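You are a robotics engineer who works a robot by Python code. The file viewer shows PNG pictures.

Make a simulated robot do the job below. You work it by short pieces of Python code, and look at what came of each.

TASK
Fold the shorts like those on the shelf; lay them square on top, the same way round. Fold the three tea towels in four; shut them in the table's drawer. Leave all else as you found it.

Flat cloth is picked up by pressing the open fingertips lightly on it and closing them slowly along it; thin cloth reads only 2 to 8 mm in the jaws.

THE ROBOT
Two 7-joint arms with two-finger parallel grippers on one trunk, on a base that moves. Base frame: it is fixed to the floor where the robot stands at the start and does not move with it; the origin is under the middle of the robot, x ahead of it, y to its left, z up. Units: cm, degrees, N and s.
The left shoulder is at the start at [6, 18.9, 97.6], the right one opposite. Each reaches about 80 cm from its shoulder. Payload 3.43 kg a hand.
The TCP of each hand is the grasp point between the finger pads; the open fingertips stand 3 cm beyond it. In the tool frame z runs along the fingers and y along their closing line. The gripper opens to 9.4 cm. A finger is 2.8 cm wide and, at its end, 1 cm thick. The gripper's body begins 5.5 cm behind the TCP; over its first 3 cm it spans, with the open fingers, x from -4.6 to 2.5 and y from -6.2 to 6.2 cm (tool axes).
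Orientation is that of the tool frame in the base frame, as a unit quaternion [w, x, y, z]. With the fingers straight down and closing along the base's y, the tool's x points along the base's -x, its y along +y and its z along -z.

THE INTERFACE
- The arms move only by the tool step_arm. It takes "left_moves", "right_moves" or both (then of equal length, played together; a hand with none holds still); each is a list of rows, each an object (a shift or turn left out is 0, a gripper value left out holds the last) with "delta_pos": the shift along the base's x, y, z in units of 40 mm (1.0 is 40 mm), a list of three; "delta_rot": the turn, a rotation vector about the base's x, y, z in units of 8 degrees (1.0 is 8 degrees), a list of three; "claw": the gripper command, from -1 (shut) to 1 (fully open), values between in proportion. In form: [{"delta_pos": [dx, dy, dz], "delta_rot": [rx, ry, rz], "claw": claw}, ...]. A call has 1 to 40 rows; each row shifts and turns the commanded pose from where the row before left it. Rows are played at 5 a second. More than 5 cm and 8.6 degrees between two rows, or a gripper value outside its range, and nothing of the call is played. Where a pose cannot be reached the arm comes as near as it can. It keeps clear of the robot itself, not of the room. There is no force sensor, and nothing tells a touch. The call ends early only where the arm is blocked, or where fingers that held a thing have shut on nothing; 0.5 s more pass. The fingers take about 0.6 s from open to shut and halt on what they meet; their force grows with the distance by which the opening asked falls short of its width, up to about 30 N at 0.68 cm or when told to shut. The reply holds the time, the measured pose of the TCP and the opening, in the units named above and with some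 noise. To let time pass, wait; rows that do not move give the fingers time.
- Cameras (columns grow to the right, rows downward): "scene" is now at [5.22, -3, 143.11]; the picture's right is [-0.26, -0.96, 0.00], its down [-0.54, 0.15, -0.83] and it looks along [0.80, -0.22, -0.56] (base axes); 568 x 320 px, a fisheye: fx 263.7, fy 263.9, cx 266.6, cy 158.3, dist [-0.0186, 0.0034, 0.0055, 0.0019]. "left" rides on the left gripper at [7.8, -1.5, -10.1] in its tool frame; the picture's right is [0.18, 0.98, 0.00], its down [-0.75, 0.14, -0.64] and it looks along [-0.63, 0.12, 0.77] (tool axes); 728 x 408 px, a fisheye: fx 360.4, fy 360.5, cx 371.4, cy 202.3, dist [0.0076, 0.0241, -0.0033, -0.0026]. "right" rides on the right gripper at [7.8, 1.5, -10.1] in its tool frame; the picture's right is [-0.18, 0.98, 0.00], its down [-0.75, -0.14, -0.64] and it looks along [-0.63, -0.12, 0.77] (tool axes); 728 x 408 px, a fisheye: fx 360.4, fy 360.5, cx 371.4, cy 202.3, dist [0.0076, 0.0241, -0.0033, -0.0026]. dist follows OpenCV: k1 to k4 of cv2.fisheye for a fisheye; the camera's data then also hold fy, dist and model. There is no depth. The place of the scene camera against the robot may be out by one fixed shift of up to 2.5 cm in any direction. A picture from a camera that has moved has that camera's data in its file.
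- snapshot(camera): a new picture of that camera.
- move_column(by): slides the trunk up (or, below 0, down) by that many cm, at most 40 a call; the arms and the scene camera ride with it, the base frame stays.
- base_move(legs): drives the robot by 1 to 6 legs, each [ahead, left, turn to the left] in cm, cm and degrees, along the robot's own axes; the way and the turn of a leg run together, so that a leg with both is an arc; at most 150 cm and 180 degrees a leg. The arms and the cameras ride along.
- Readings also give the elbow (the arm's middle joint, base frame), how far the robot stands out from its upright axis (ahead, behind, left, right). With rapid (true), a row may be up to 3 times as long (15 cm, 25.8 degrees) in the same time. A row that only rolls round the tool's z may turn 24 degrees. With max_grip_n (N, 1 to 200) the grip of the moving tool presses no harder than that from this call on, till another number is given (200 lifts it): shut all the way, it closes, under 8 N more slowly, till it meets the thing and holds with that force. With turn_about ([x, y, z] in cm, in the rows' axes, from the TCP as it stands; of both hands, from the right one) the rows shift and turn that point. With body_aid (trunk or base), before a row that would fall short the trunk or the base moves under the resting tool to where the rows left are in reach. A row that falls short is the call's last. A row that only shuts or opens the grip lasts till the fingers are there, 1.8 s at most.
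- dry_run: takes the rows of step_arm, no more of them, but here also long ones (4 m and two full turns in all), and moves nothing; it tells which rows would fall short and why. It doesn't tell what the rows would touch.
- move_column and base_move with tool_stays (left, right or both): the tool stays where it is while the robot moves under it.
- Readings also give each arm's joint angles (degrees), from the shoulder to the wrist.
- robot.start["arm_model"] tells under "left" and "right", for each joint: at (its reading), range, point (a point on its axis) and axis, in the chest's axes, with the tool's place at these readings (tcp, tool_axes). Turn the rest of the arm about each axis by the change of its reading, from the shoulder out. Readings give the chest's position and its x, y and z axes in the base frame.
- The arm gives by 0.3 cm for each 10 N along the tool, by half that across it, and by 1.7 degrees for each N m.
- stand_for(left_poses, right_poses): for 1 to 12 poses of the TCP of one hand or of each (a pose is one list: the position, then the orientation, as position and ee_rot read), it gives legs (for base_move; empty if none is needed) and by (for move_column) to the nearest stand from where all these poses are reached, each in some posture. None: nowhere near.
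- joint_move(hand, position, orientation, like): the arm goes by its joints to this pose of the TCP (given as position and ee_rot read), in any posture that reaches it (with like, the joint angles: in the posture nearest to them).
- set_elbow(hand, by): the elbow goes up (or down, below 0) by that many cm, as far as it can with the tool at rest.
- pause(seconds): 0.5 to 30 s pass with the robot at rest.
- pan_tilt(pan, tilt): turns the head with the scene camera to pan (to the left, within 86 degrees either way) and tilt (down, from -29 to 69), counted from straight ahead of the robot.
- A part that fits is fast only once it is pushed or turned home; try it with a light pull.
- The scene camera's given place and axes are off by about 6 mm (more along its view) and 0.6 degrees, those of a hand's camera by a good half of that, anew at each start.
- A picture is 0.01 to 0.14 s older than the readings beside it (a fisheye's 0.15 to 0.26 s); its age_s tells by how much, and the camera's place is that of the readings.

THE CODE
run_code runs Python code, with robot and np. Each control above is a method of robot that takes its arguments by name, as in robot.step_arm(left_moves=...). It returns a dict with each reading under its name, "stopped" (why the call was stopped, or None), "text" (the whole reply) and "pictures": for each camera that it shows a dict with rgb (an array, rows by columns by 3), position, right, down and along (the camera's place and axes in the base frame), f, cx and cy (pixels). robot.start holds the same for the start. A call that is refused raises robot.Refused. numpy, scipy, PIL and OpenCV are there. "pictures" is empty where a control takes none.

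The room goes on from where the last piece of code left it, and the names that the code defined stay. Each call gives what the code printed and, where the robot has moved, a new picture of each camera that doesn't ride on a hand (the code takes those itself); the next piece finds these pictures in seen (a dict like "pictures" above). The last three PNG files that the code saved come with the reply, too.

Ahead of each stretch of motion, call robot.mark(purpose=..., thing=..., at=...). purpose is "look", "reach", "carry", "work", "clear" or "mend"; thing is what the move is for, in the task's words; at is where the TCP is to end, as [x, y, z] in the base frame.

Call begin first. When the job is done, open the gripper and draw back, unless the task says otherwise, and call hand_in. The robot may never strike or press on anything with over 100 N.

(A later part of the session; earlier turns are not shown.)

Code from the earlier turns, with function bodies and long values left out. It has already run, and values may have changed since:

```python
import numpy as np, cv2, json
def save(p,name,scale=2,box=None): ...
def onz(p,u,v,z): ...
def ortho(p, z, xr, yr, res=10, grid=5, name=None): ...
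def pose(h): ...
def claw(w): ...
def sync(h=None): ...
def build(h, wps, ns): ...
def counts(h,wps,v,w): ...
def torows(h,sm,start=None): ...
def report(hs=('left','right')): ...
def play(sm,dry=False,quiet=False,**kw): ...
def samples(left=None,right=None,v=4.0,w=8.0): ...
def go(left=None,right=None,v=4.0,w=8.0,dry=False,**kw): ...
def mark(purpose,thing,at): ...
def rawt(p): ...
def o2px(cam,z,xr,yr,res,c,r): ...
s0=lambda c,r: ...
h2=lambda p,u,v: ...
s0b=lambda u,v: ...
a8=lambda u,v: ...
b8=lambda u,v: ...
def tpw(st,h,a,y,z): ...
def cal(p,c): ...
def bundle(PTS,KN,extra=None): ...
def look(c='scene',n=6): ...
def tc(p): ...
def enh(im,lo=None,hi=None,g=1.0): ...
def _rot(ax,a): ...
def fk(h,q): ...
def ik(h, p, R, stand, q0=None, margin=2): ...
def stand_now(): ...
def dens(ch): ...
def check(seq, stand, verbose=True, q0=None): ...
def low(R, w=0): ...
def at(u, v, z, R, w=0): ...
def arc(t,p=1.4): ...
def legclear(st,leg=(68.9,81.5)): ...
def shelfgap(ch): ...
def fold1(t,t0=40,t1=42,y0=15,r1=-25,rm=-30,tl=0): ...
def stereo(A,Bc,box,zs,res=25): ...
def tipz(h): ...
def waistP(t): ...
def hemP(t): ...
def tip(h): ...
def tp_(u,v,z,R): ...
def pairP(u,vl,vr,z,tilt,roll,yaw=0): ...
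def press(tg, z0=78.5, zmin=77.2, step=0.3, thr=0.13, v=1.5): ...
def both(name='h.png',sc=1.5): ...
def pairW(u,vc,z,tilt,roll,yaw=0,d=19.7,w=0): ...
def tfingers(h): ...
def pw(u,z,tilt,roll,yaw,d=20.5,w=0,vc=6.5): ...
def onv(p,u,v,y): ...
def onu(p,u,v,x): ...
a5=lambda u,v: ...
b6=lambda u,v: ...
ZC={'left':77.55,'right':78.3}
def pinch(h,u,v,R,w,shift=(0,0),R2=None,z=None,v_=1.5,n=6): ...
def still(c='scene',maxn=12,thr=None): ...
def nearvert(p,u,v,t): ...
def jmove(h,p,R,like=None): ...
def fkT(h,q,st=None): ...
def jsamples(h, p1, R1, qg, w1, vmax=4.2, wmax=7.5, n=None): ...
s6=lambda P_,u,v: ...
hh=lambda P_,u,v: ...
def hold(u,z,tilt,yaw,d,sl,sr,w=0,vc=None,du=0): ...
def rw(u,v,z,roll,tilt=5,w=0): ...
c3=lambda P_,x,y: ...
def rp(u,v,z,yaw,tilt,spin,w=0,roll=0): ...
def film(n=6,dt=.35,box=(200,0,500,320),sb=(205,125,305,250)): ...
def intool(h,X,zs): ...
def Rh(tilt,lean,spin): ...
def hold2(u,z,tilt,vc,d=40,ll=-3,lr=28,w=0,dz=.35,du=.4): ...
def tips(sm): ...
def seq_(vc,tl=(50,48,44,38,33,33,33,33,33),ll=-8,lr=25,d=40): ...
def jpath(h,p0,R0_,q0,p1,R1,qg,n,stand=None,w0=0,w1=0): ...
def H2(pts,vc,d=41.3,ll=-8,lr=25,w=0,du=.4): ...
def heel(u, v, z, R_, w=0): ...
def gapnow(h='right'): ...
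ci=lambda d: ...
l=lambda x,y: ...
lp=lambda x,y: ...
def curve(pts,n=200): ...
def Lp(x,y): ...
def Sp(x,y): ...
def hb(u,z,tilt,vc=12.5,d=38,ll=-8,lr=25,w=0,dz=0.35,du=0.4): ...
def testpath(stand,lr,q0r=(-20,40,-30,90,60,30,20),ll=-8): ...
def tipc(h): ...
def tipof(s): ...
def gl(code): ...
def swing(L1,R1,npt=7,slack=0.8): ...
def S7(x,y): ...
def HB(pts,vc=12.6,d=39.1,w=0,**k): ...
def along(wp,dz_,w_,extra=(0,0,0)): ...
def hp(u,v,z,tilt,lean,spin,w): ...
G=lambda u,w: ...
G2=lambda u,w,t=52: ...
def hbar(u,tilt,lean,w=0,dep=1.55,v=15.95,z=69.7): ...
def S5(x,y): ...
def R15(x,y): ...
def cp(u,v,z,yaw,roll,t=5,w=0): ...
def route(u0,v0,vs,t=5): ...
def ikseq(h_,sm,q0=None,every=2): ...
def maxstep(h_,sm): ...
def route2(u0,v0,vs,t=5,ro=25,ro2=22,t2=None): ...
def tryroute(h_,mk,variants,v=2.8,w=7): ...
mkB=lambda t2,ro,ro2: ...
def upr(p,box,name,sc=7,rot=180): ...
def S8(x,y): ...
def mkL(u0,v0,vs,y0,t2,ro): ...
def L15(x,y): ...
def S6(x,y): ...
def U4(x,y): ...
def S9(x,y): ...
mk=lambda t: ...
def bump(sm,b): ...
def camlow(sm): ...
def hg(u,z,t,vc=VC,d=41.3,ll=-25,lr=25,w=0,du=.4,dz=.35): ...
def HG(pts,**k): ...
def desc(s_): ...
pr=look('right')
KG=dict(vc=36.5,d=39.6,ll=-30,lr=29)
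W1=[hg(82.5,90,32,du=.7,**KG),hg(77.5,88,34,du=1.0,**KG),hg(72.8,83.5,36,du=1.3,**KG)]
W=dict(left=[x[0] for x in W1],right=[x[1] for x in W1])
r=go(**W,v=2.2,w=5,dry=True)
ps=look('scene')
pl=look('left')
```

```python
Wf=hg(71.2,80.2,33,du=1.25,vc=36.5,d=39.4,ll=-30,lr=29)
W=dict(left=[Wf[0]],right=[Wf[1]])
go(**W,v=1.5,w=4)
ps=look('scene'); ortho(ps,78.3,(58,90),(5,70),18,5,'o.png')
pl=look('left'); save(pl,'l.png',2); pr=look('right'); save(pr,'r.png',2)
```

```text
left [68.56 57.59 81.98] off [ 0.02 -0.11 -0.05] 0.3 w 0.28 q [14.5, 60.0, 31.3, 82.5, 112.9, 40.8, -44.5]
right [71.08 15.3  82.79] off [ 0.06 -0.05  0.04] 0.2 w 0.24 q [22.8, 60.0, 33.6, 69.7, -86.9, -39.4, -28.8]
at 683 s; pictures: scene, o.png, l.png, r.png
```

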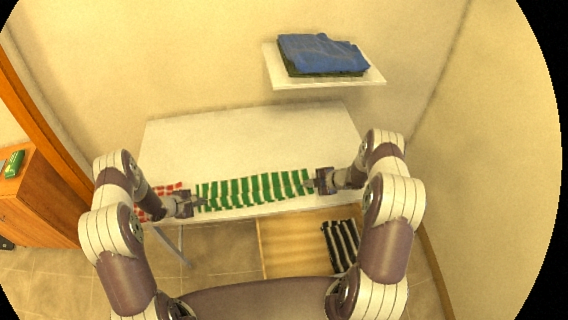

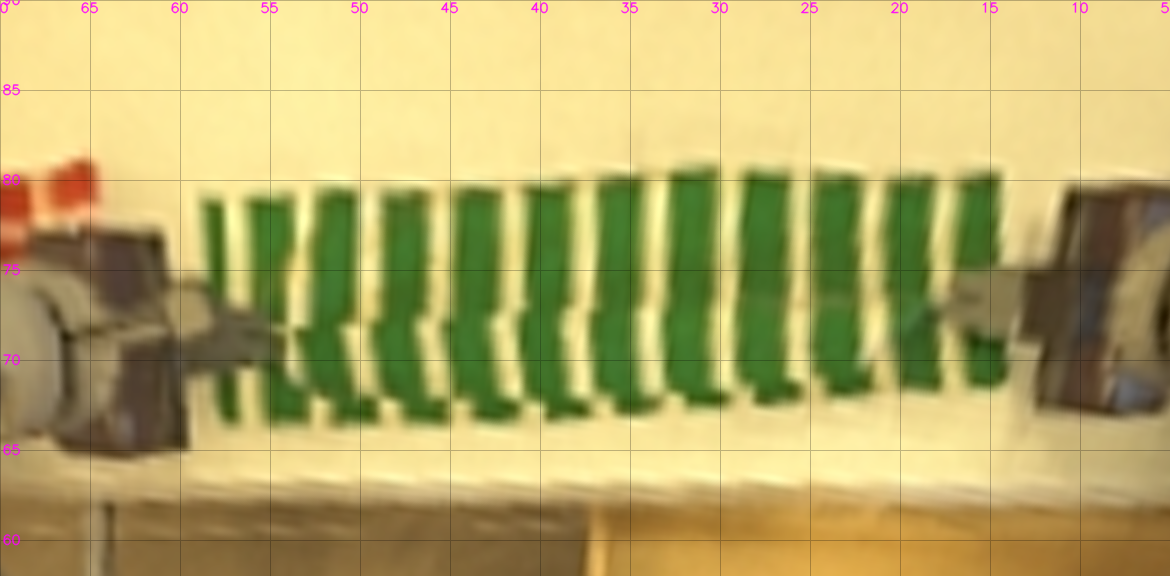

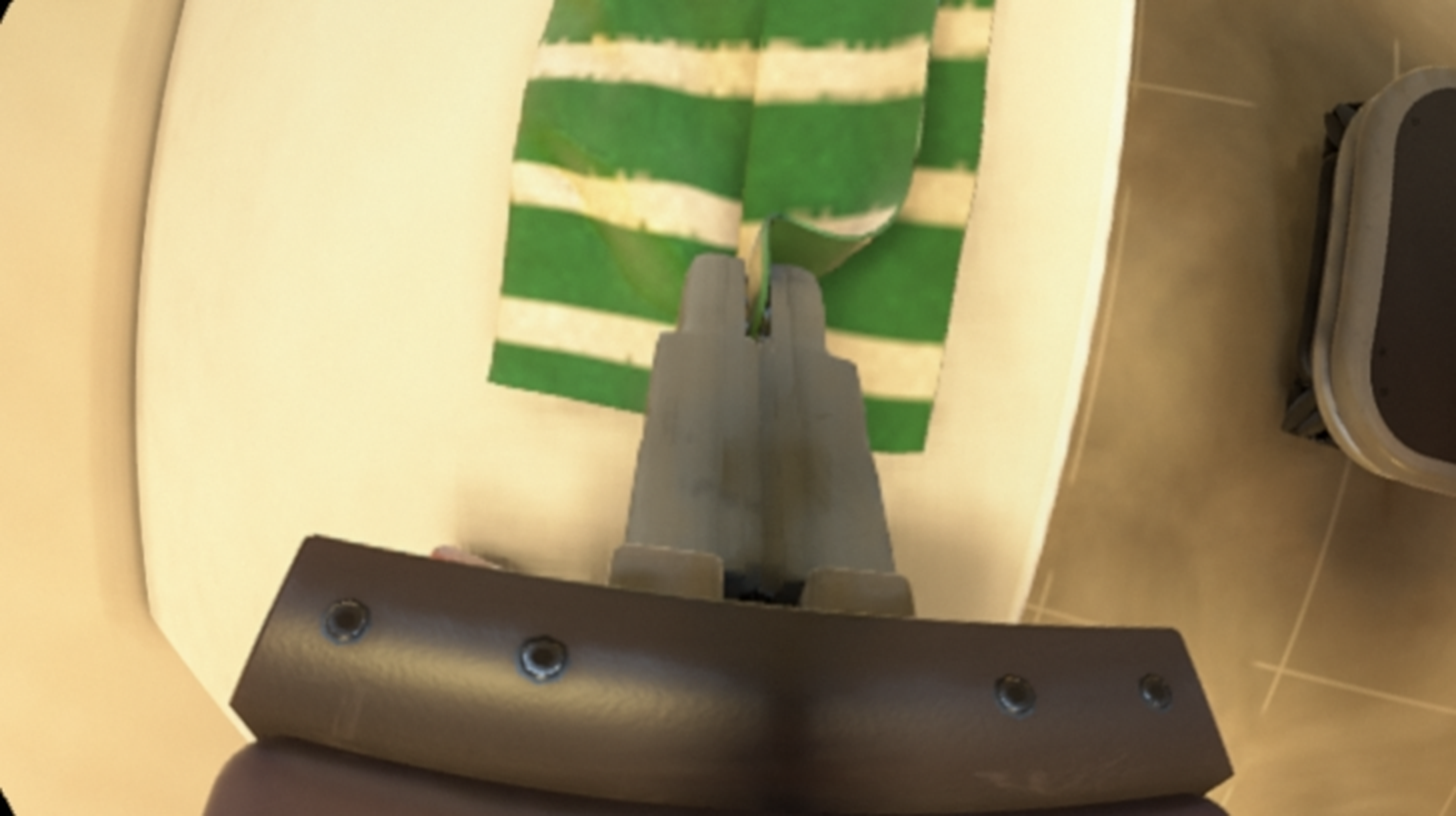

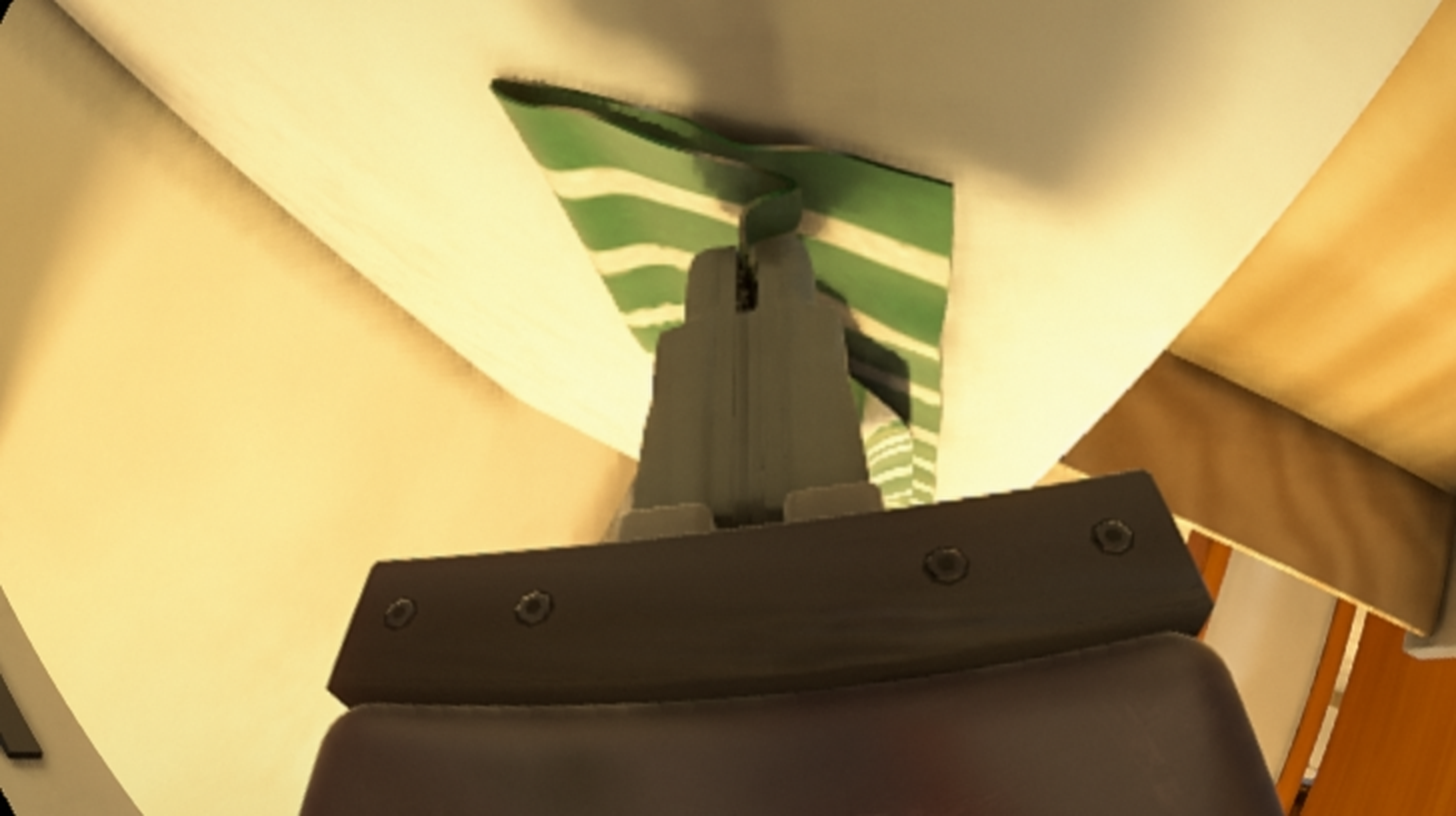

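```python
KG=dict(vc=36.5,d=39.5,ll=-30,lr=29)
W1=[hg(76.5,86.3,33,du=1.0,**KG),hg(81,88.7,32,du=1.0,**KG),hg(85.5,87.5,30,du=1.2,dz=.1,**KG),hg(87.6,85.6,30,du=1.25,dz=0,**KG)]
W=dict(left=[x[0] for x in W1],right=[x[1] for x in W1])
mark('work','green tea towel',(87.6,36.5,85.6))
r=go(**W,v=2.2,w=5,dry=True)
if 'every row' in r['text']:
    go(**W,v=2.2,w=5)
ps=look('scene'); ortho(ps,77.9,(58,100),(5,70),18,5,'o.png')
pl=look('left'); save(pl,'l.png',2); pr=look('right'); save(pr,'r.png',2)
```

```text
dry 12 every row is in reach
left [85.16 57.58 87.82] off [ 0.11 -0.17 -0.03] 0.4 w 0.28 q [9.8, 81.0, 0.1, 55.9, 65.4, 38.3, 19.8]
right [87.68 15.28 87.83] off [ 0.14 -0.01 -0.04] 0.3 w 0.24 q [16.1, 96.4, -6.6, 30.6, -130.4, -50.8, 36.5]
at 687 s; pictures: scene, o.png, l.png, r.png
```

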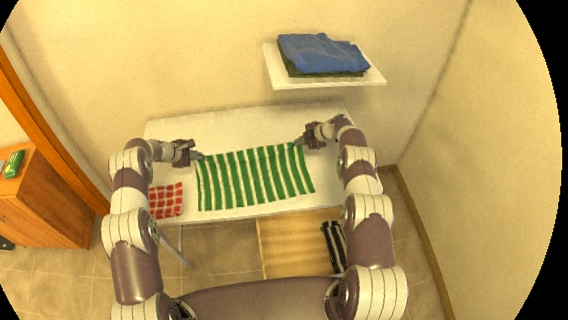

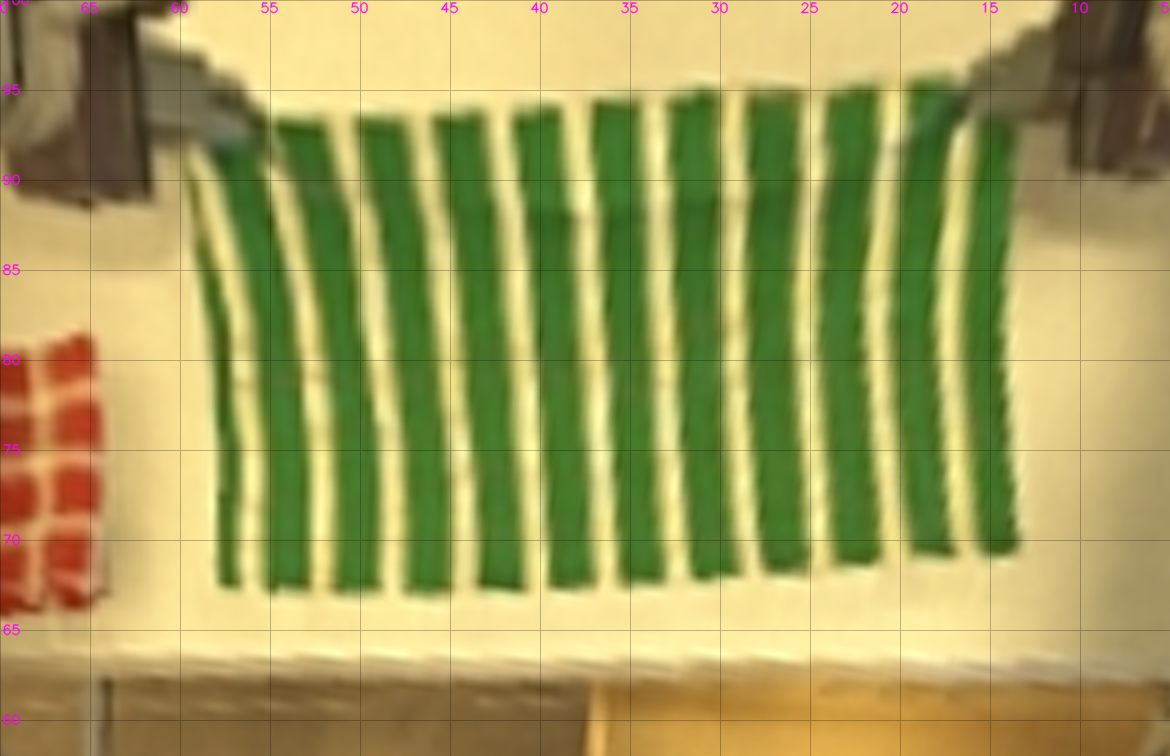

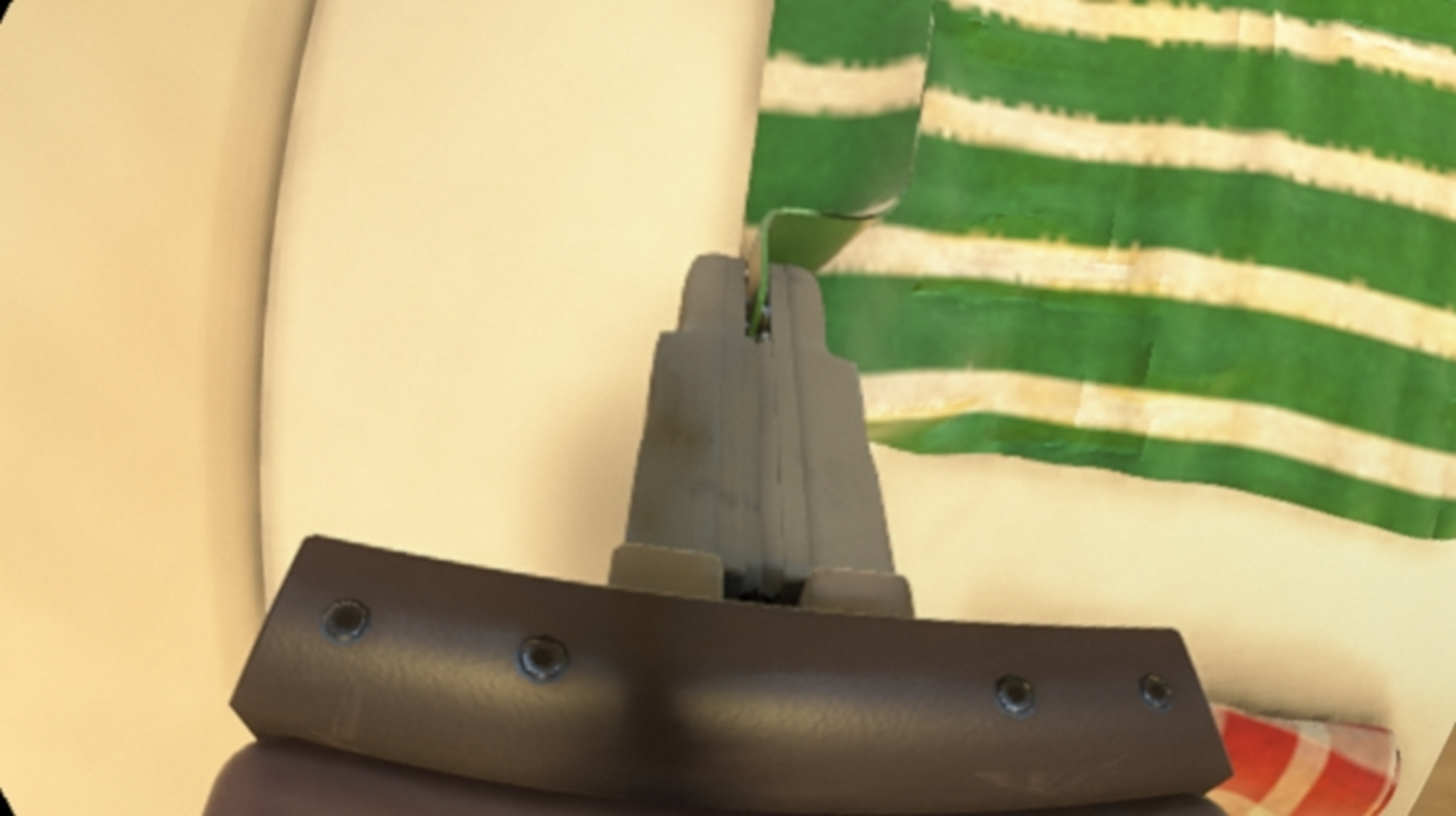

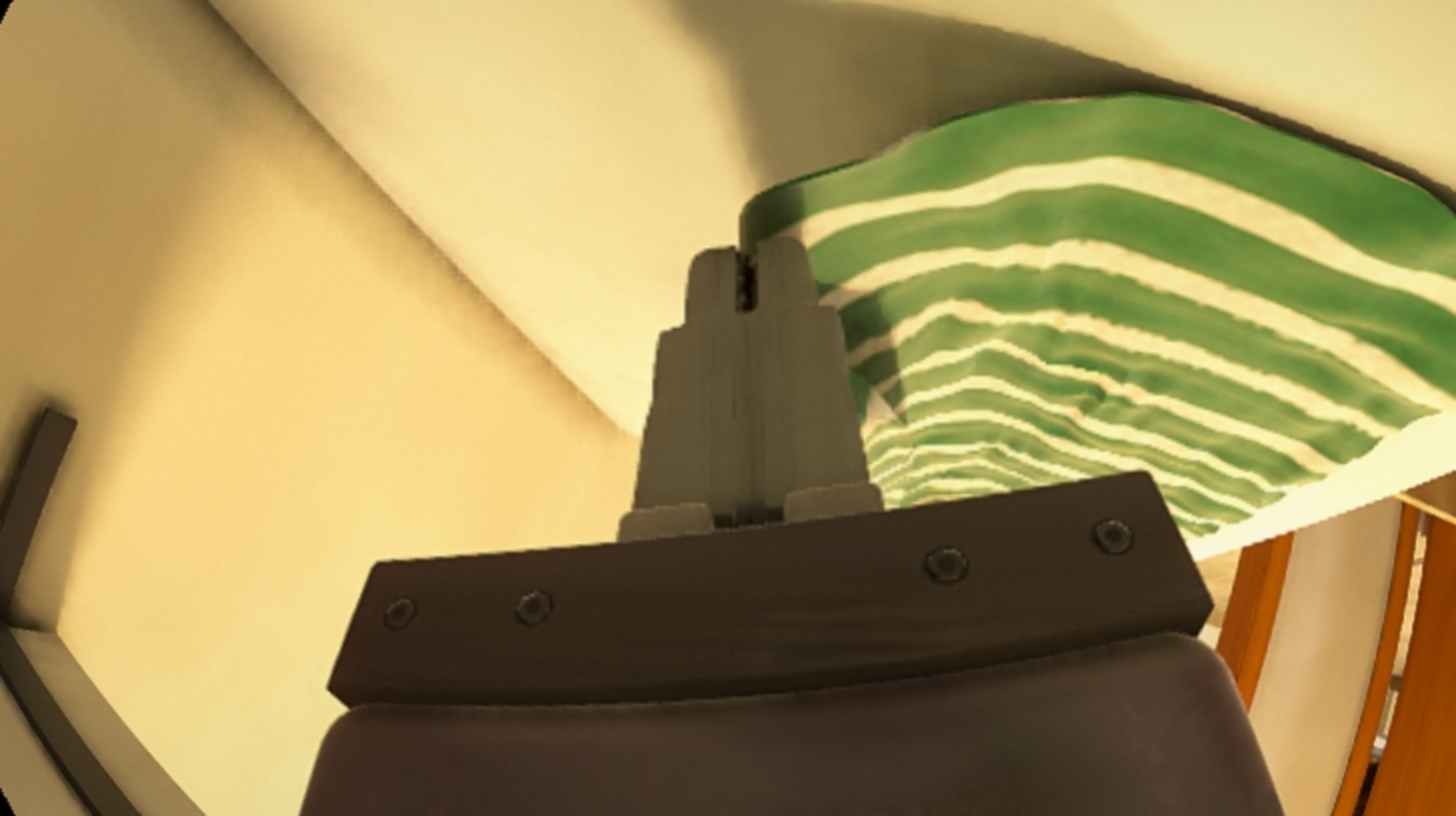

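```python
W1=[hg(85,86.8,31,du=1.25,dz=0,**KG),hg(82,87.2,32,du=1.25,dz=0,**KG),hg(78.3,86.2,33,du=1.25,dz=.1,**KG),hg(74.3,83.5,33,du=1.25,dz=.25,**KG),hg(71.5,80.4,33,du=1.15,**KG)]
W=dict(left=[x[0] for x in W1],right=[x[1] for x in W1])
mark('work','green tea towel',(71.5,36.5,80.4))
go(**W,v=2.0,w=5)
ps=look('scene'); ortho(ps,78.1,(58,90),(5,70),18,5,'o.png')
pl=look('left'); save(pl,'l.png',2); pr=look('right'); save(pr,'r.png',2)
```

```text
left [69.02 57.61 82.22] off [ 0.09 -0.14 -0.01] 0.2 w 0.28 q [14.4, 60.1, 30.8, 81.9, 111.6, 40.3, -42.4]
right [71.32 15.3  83.  ] off [0.1  0.   0.05] 0.2 w 0.24 q [22.6, 60.0, 33.1, 69.7, -88.0, -39.0, -27.3]
at 690 s; pictures: scene, o.png, l.png, r.png
```

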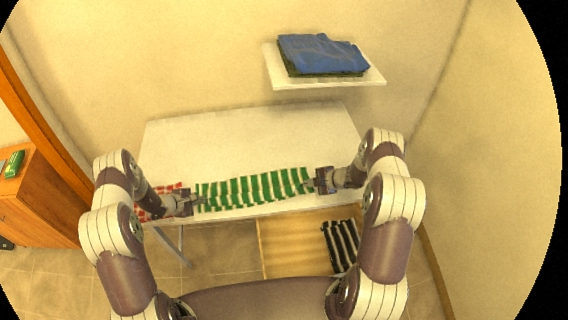

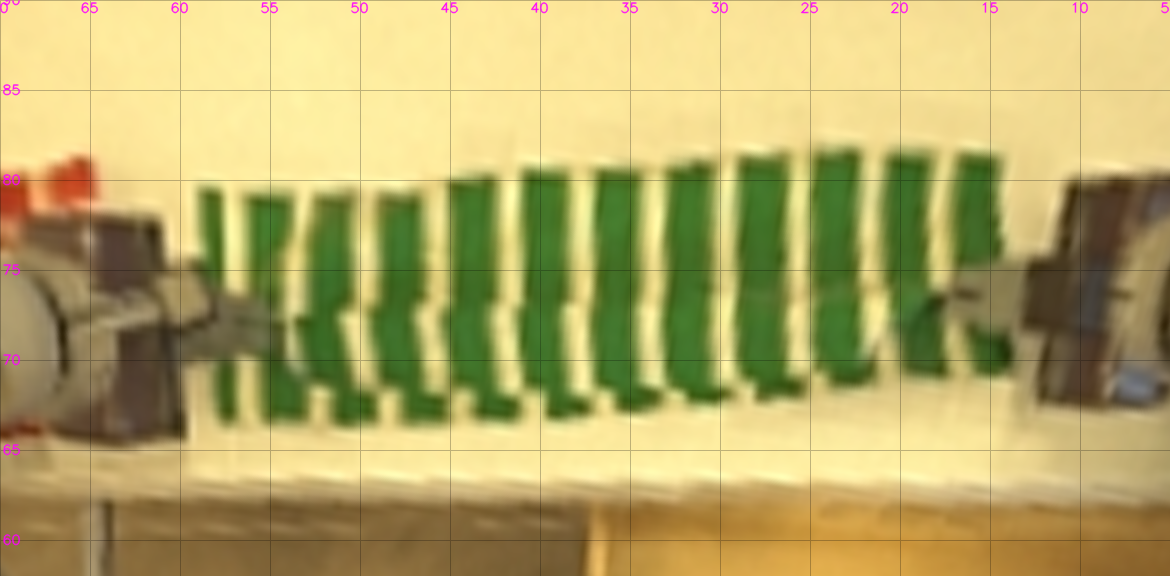

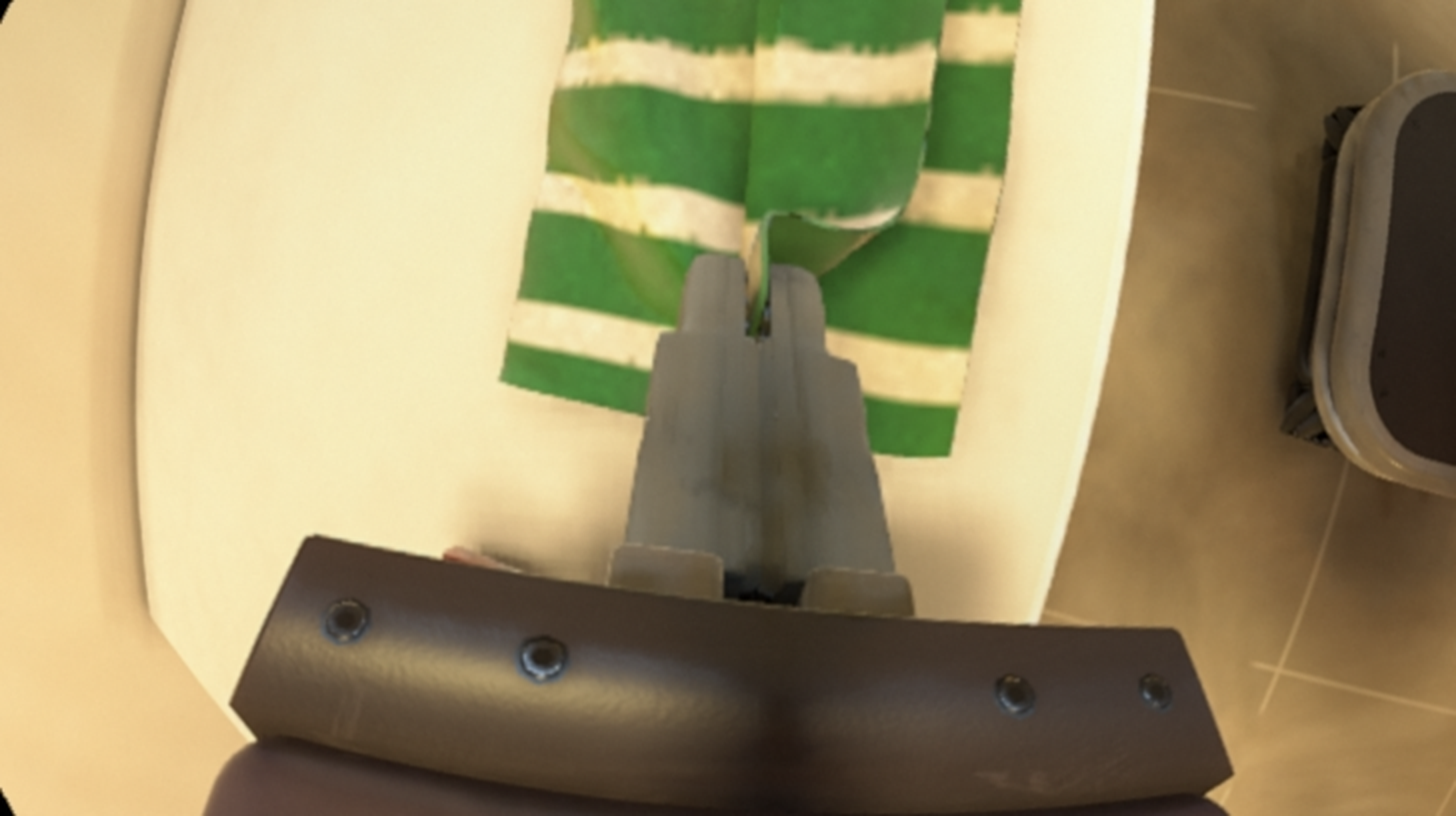

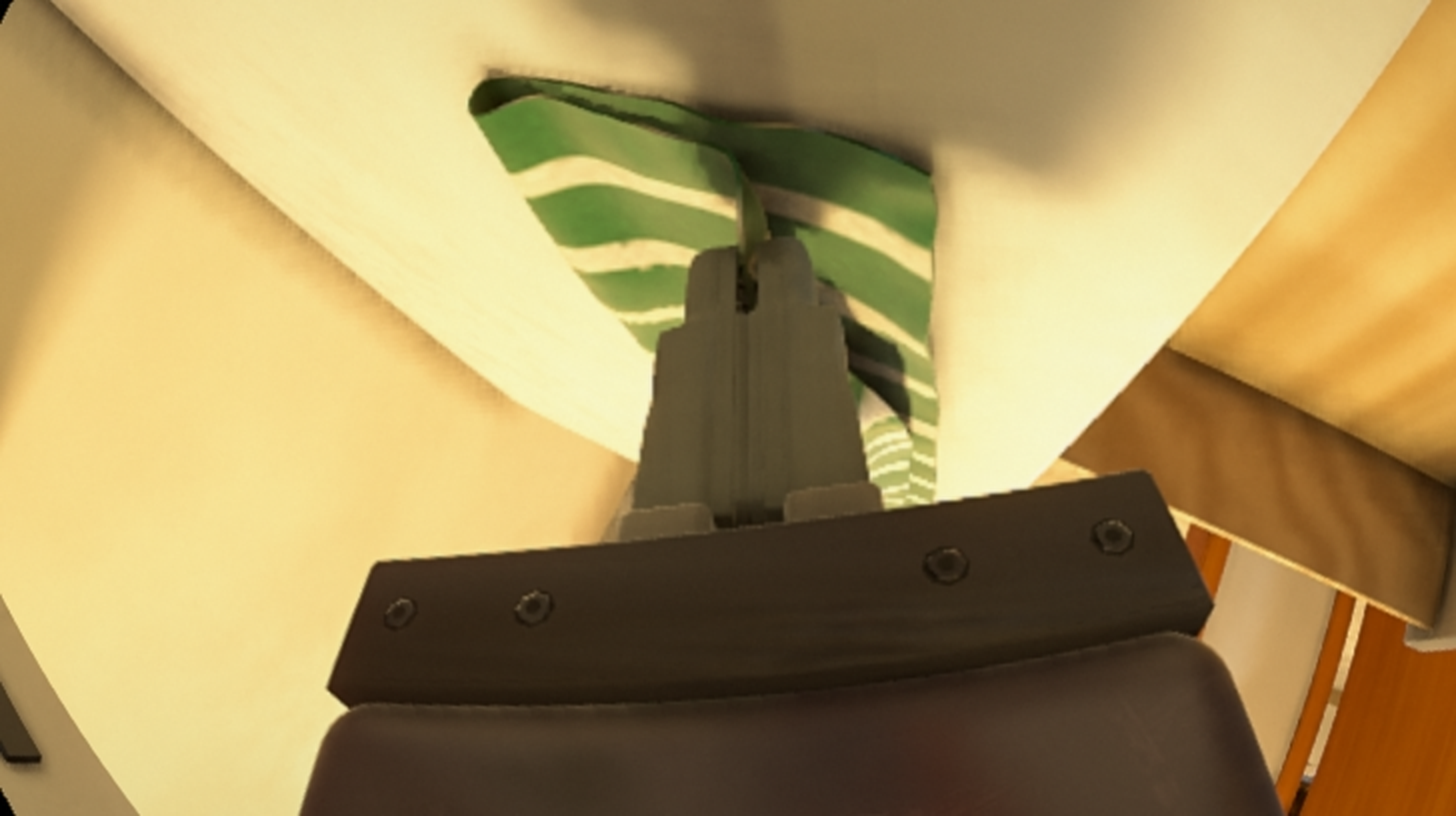

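```python
Wf=[W['left'][-1],W['right'][-1]]
mark('clear','green tea towel',(66,36.5,87))
go(left=[along(Wf[0],0,1.8)+(None,2),along(Wf[0],-3.5,1.8,(-.5,0,0)),along(Wf[0],-8,2.5,(-.5,0,1))],right=[along(Wf[1],0,1.8)+(None,2),along(Wf[1],-3.5,1.8,(-.5,0,0)),along(Wf[1],-8,2.5,(-.5,0,1))],v=2)
ps=look('scene'); ortho(ps,78.1,(58,90),(5,70),18,5,'o.png')
pl=look('left'); save(pl,'l.png',2); pr=look('right'); save(pr,'r.png',2)
```

```text
left [64.73 61.57 88.99] off [ 0.06 -0.18 -0.05] 0.3 w 2.59 q [22.7, 44.8, 33.4, 96.0, 104.9, 41.6, -44.2]
right [67.01 11.41 89.86] off [ 0.1  -0.01  0.04] 0.2 w 2.52 q [30.5, 45.3, 34.9, 83.1, -94.7, -41.5, -28.1]
at 693 s; pictures: scene, o.png, l.png, r.png
```

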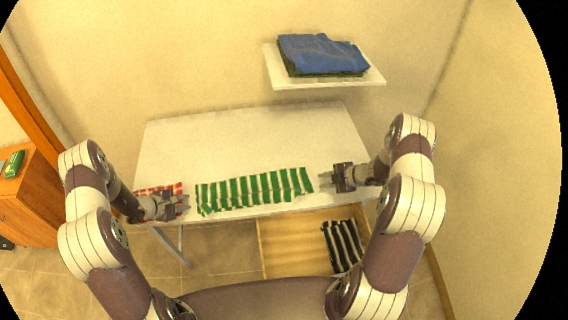

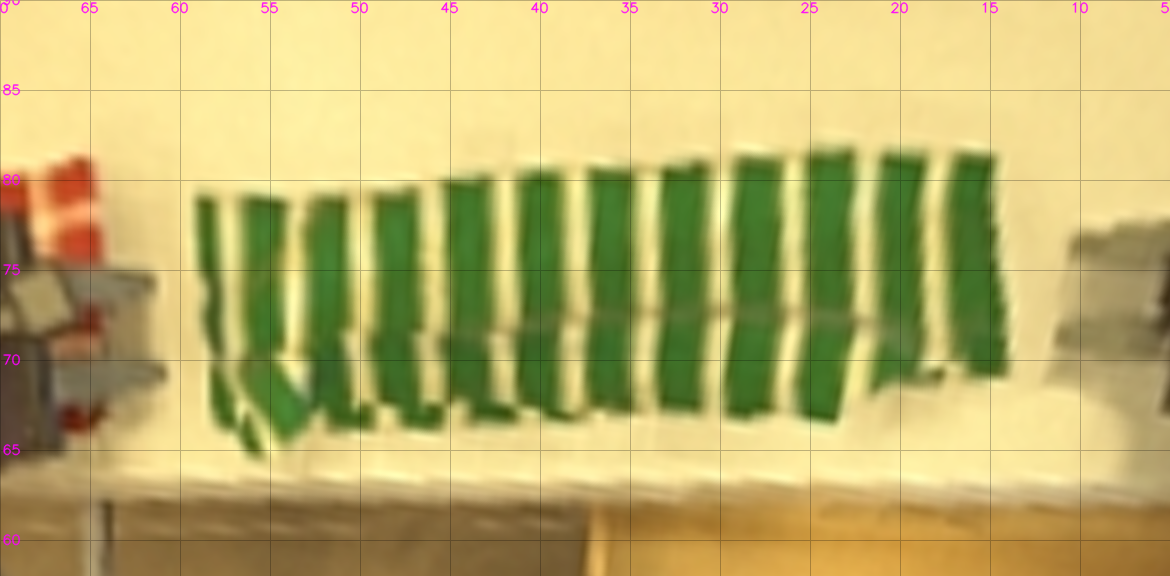

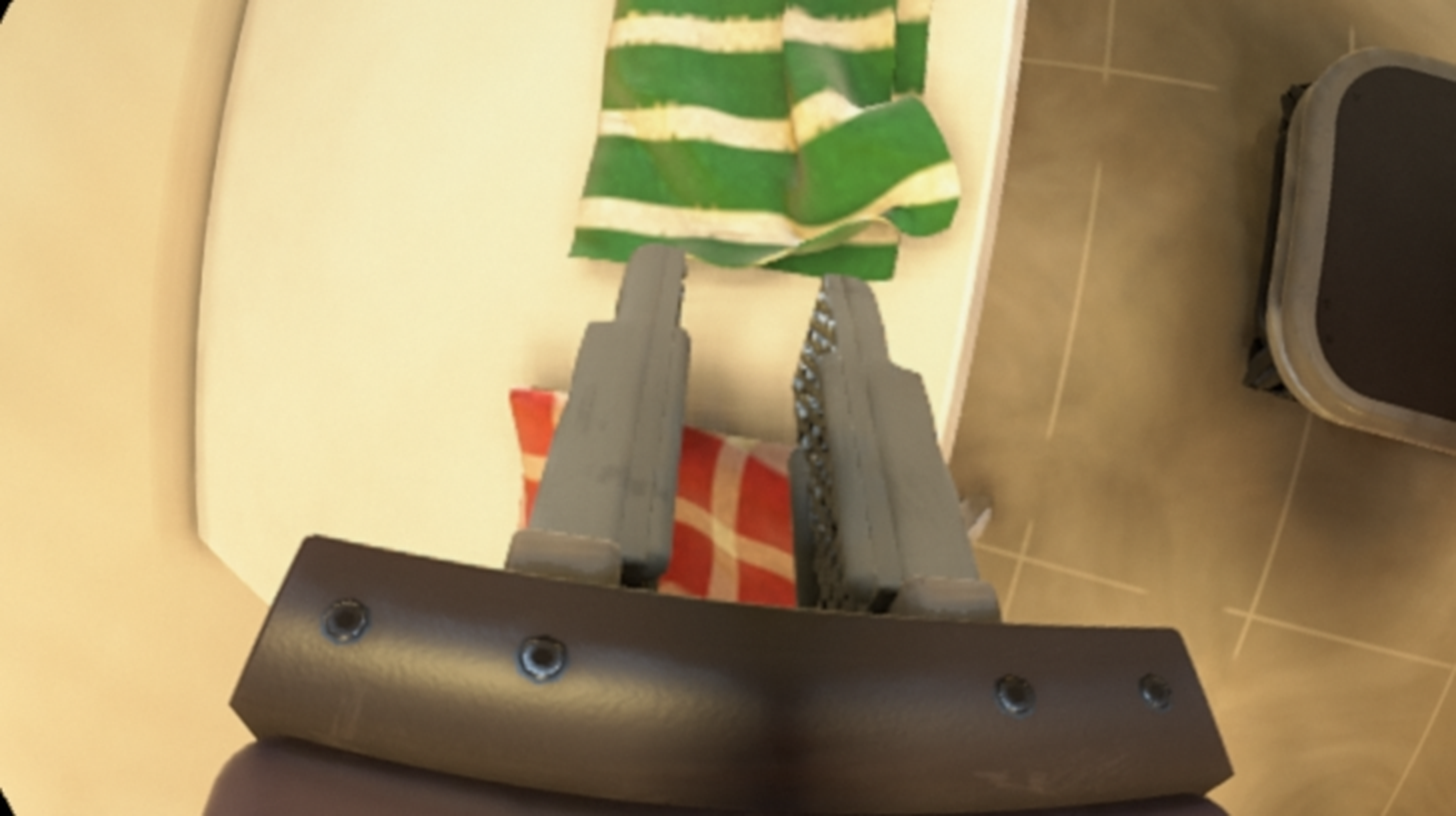

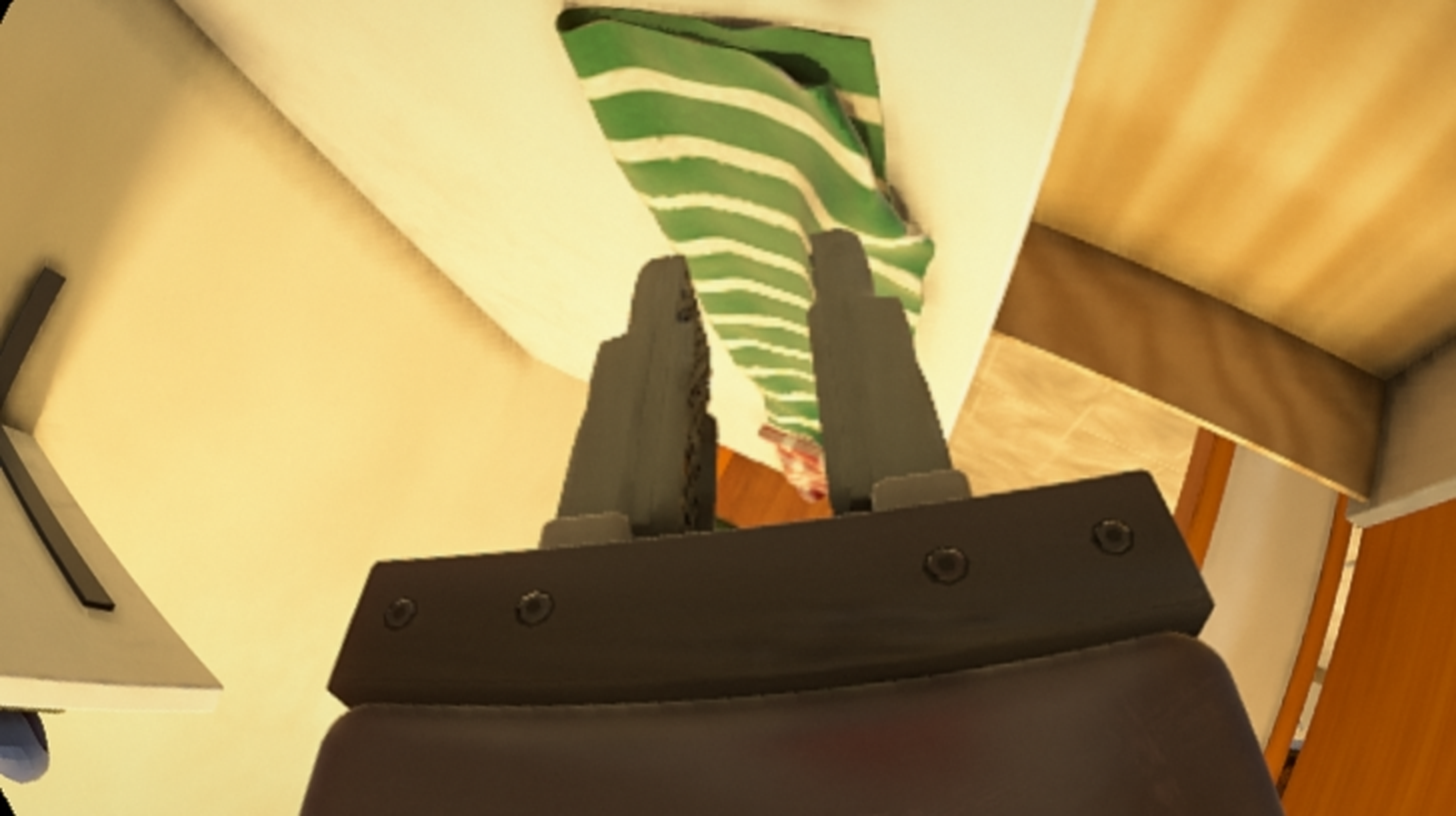

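```python
upr(pr,(260,0,500,160),'r2.png',6,0)
upr(pl,(270,0,510,160),'l2.png',6,0)
ps=look('scene',12); upr(ps,(185,155,325,225),'s.png',10,0)
```

```text
at 693 s; pictures: r2.png, l2.png, s.png
```

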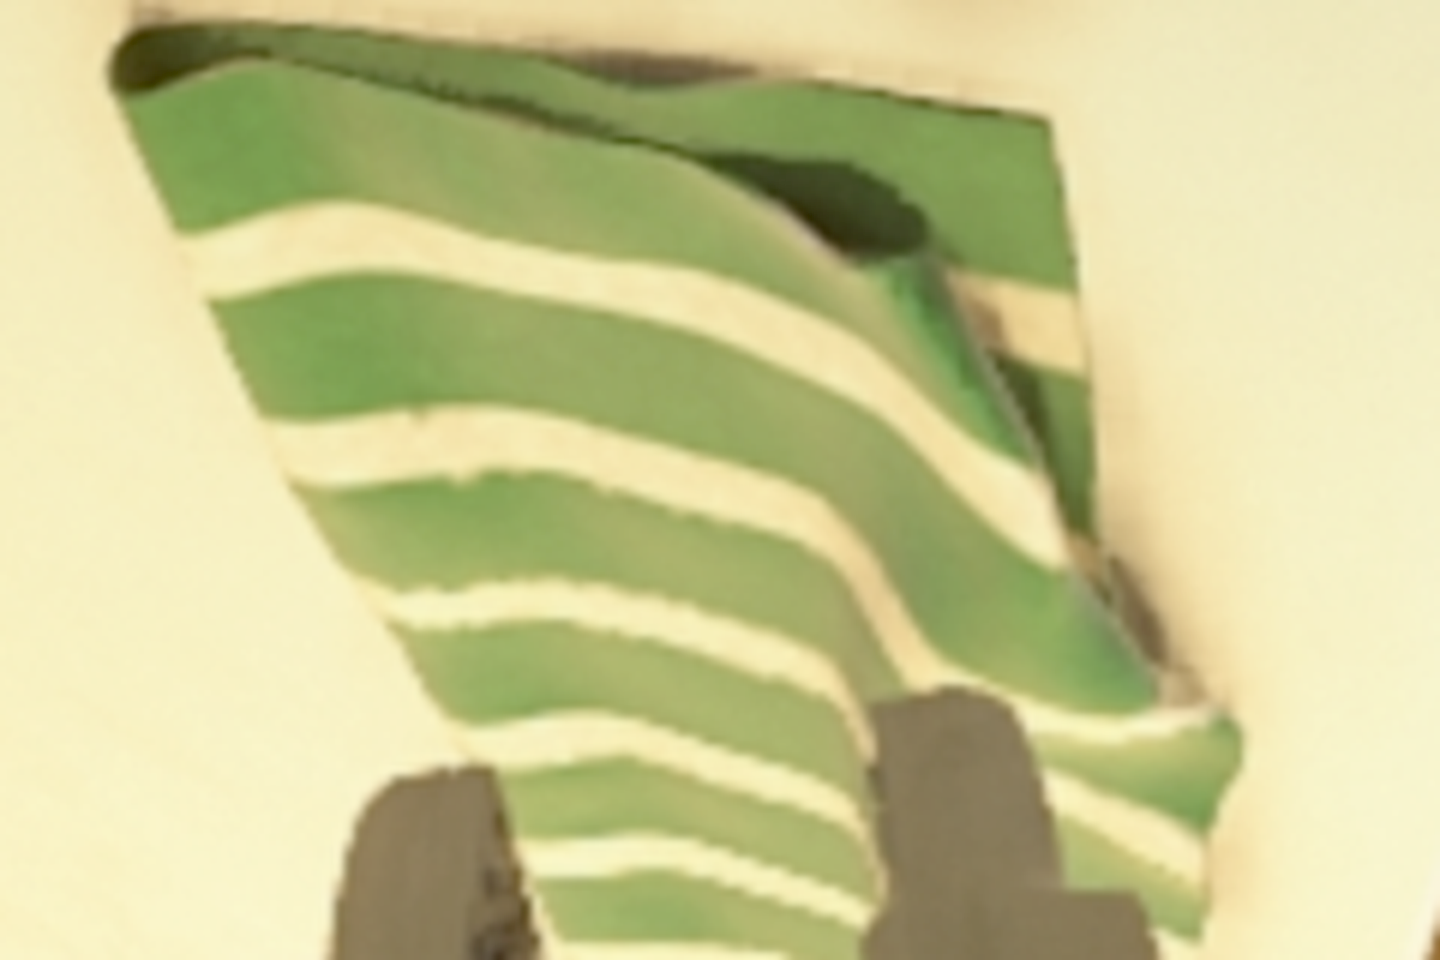

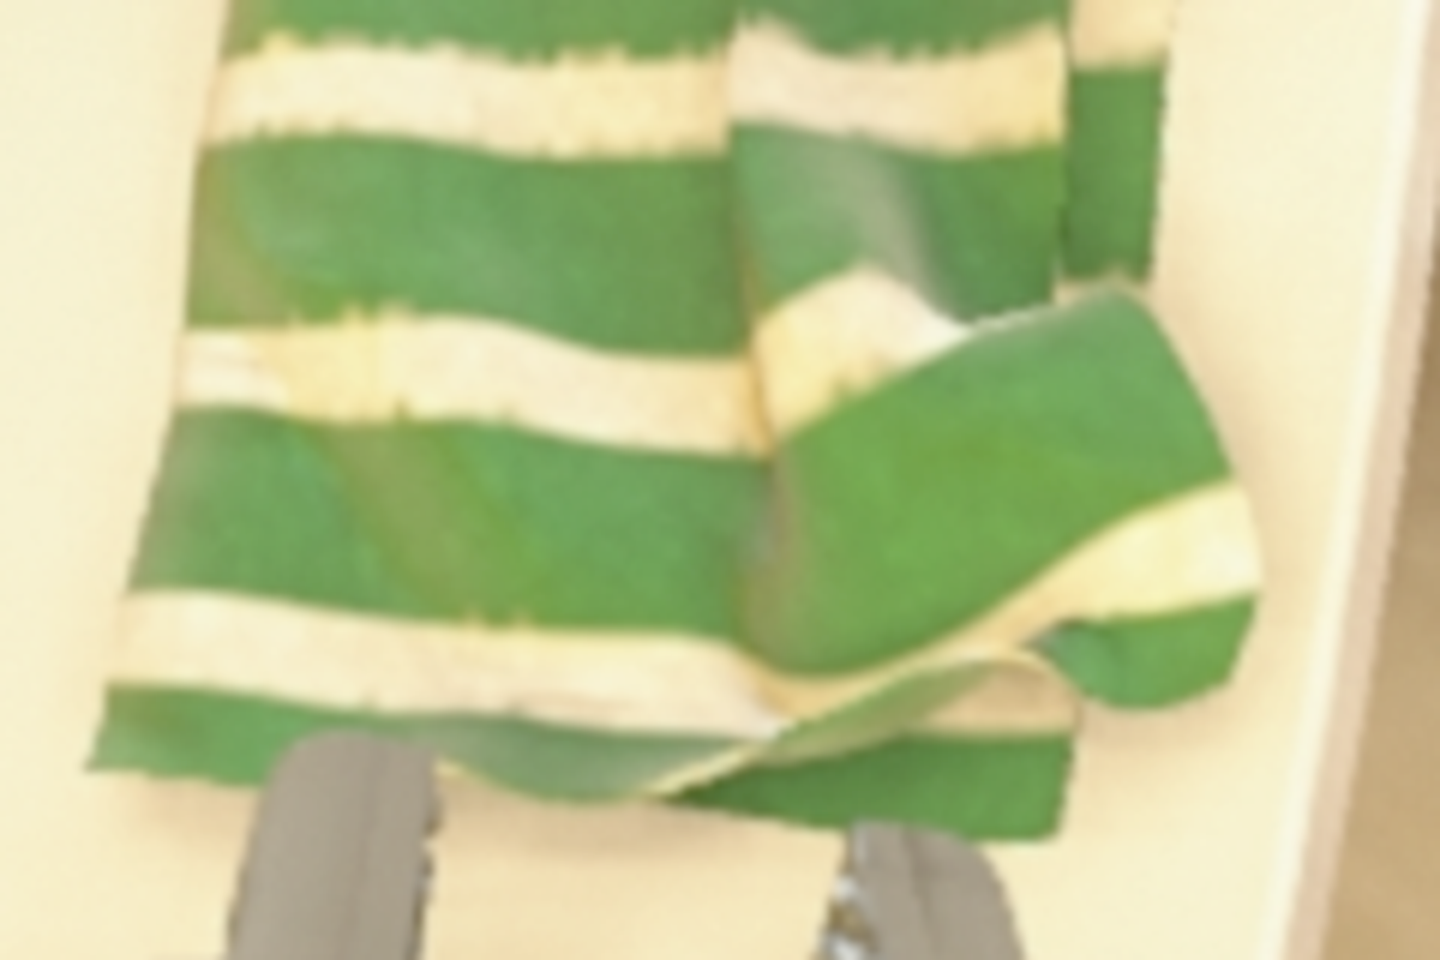

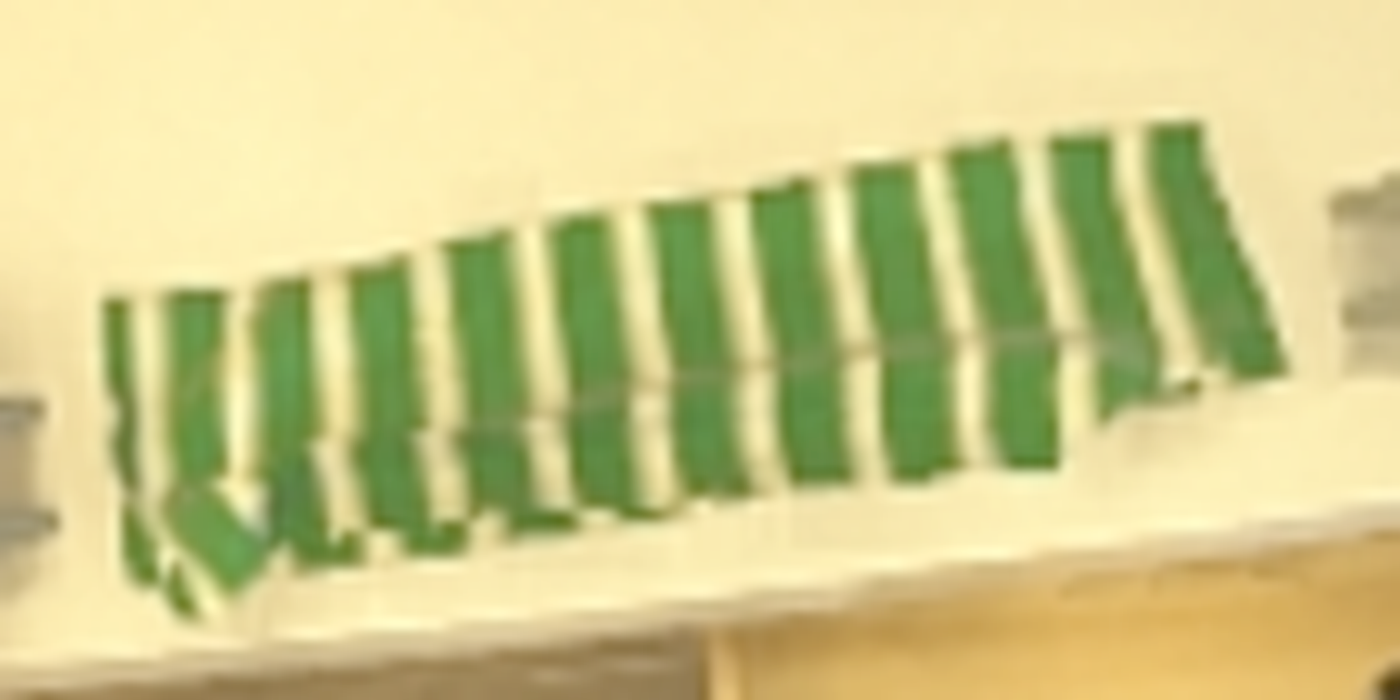

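```python
print(ZC)
# left end and right end of the strip
for nm,(x,y) in dict(far=(570,256),mid=(690,260),mid2=(750,265),near=(892,279)).items(): print('L',nm,np.round(onz(pl,x/2,y/2,78.0),1))
for nm,(x,y) in dict(far=(560,14),mid=(700,22),near=(870,40),top=(700,40)).items(): print('R',nm,np.round(onz(pr,x/2,y/2,78.5),1))
```

```text
{'left': 77.55, 'right': 78.3}
L far [78.6 59.5 78. ]
L mid [73.1 59.  78. ]
L mid2 [70.7 58.8 78. ]
L near [65.7 58.5 78. ]
R far [81.8 14.9 78.5]
R mid [75.5 14.1 78.5]
R near [69.6 13.3 78.5]
R top [75.7 15.  78.5]
at 693 s; pictures: none, as the robot has not moved
```

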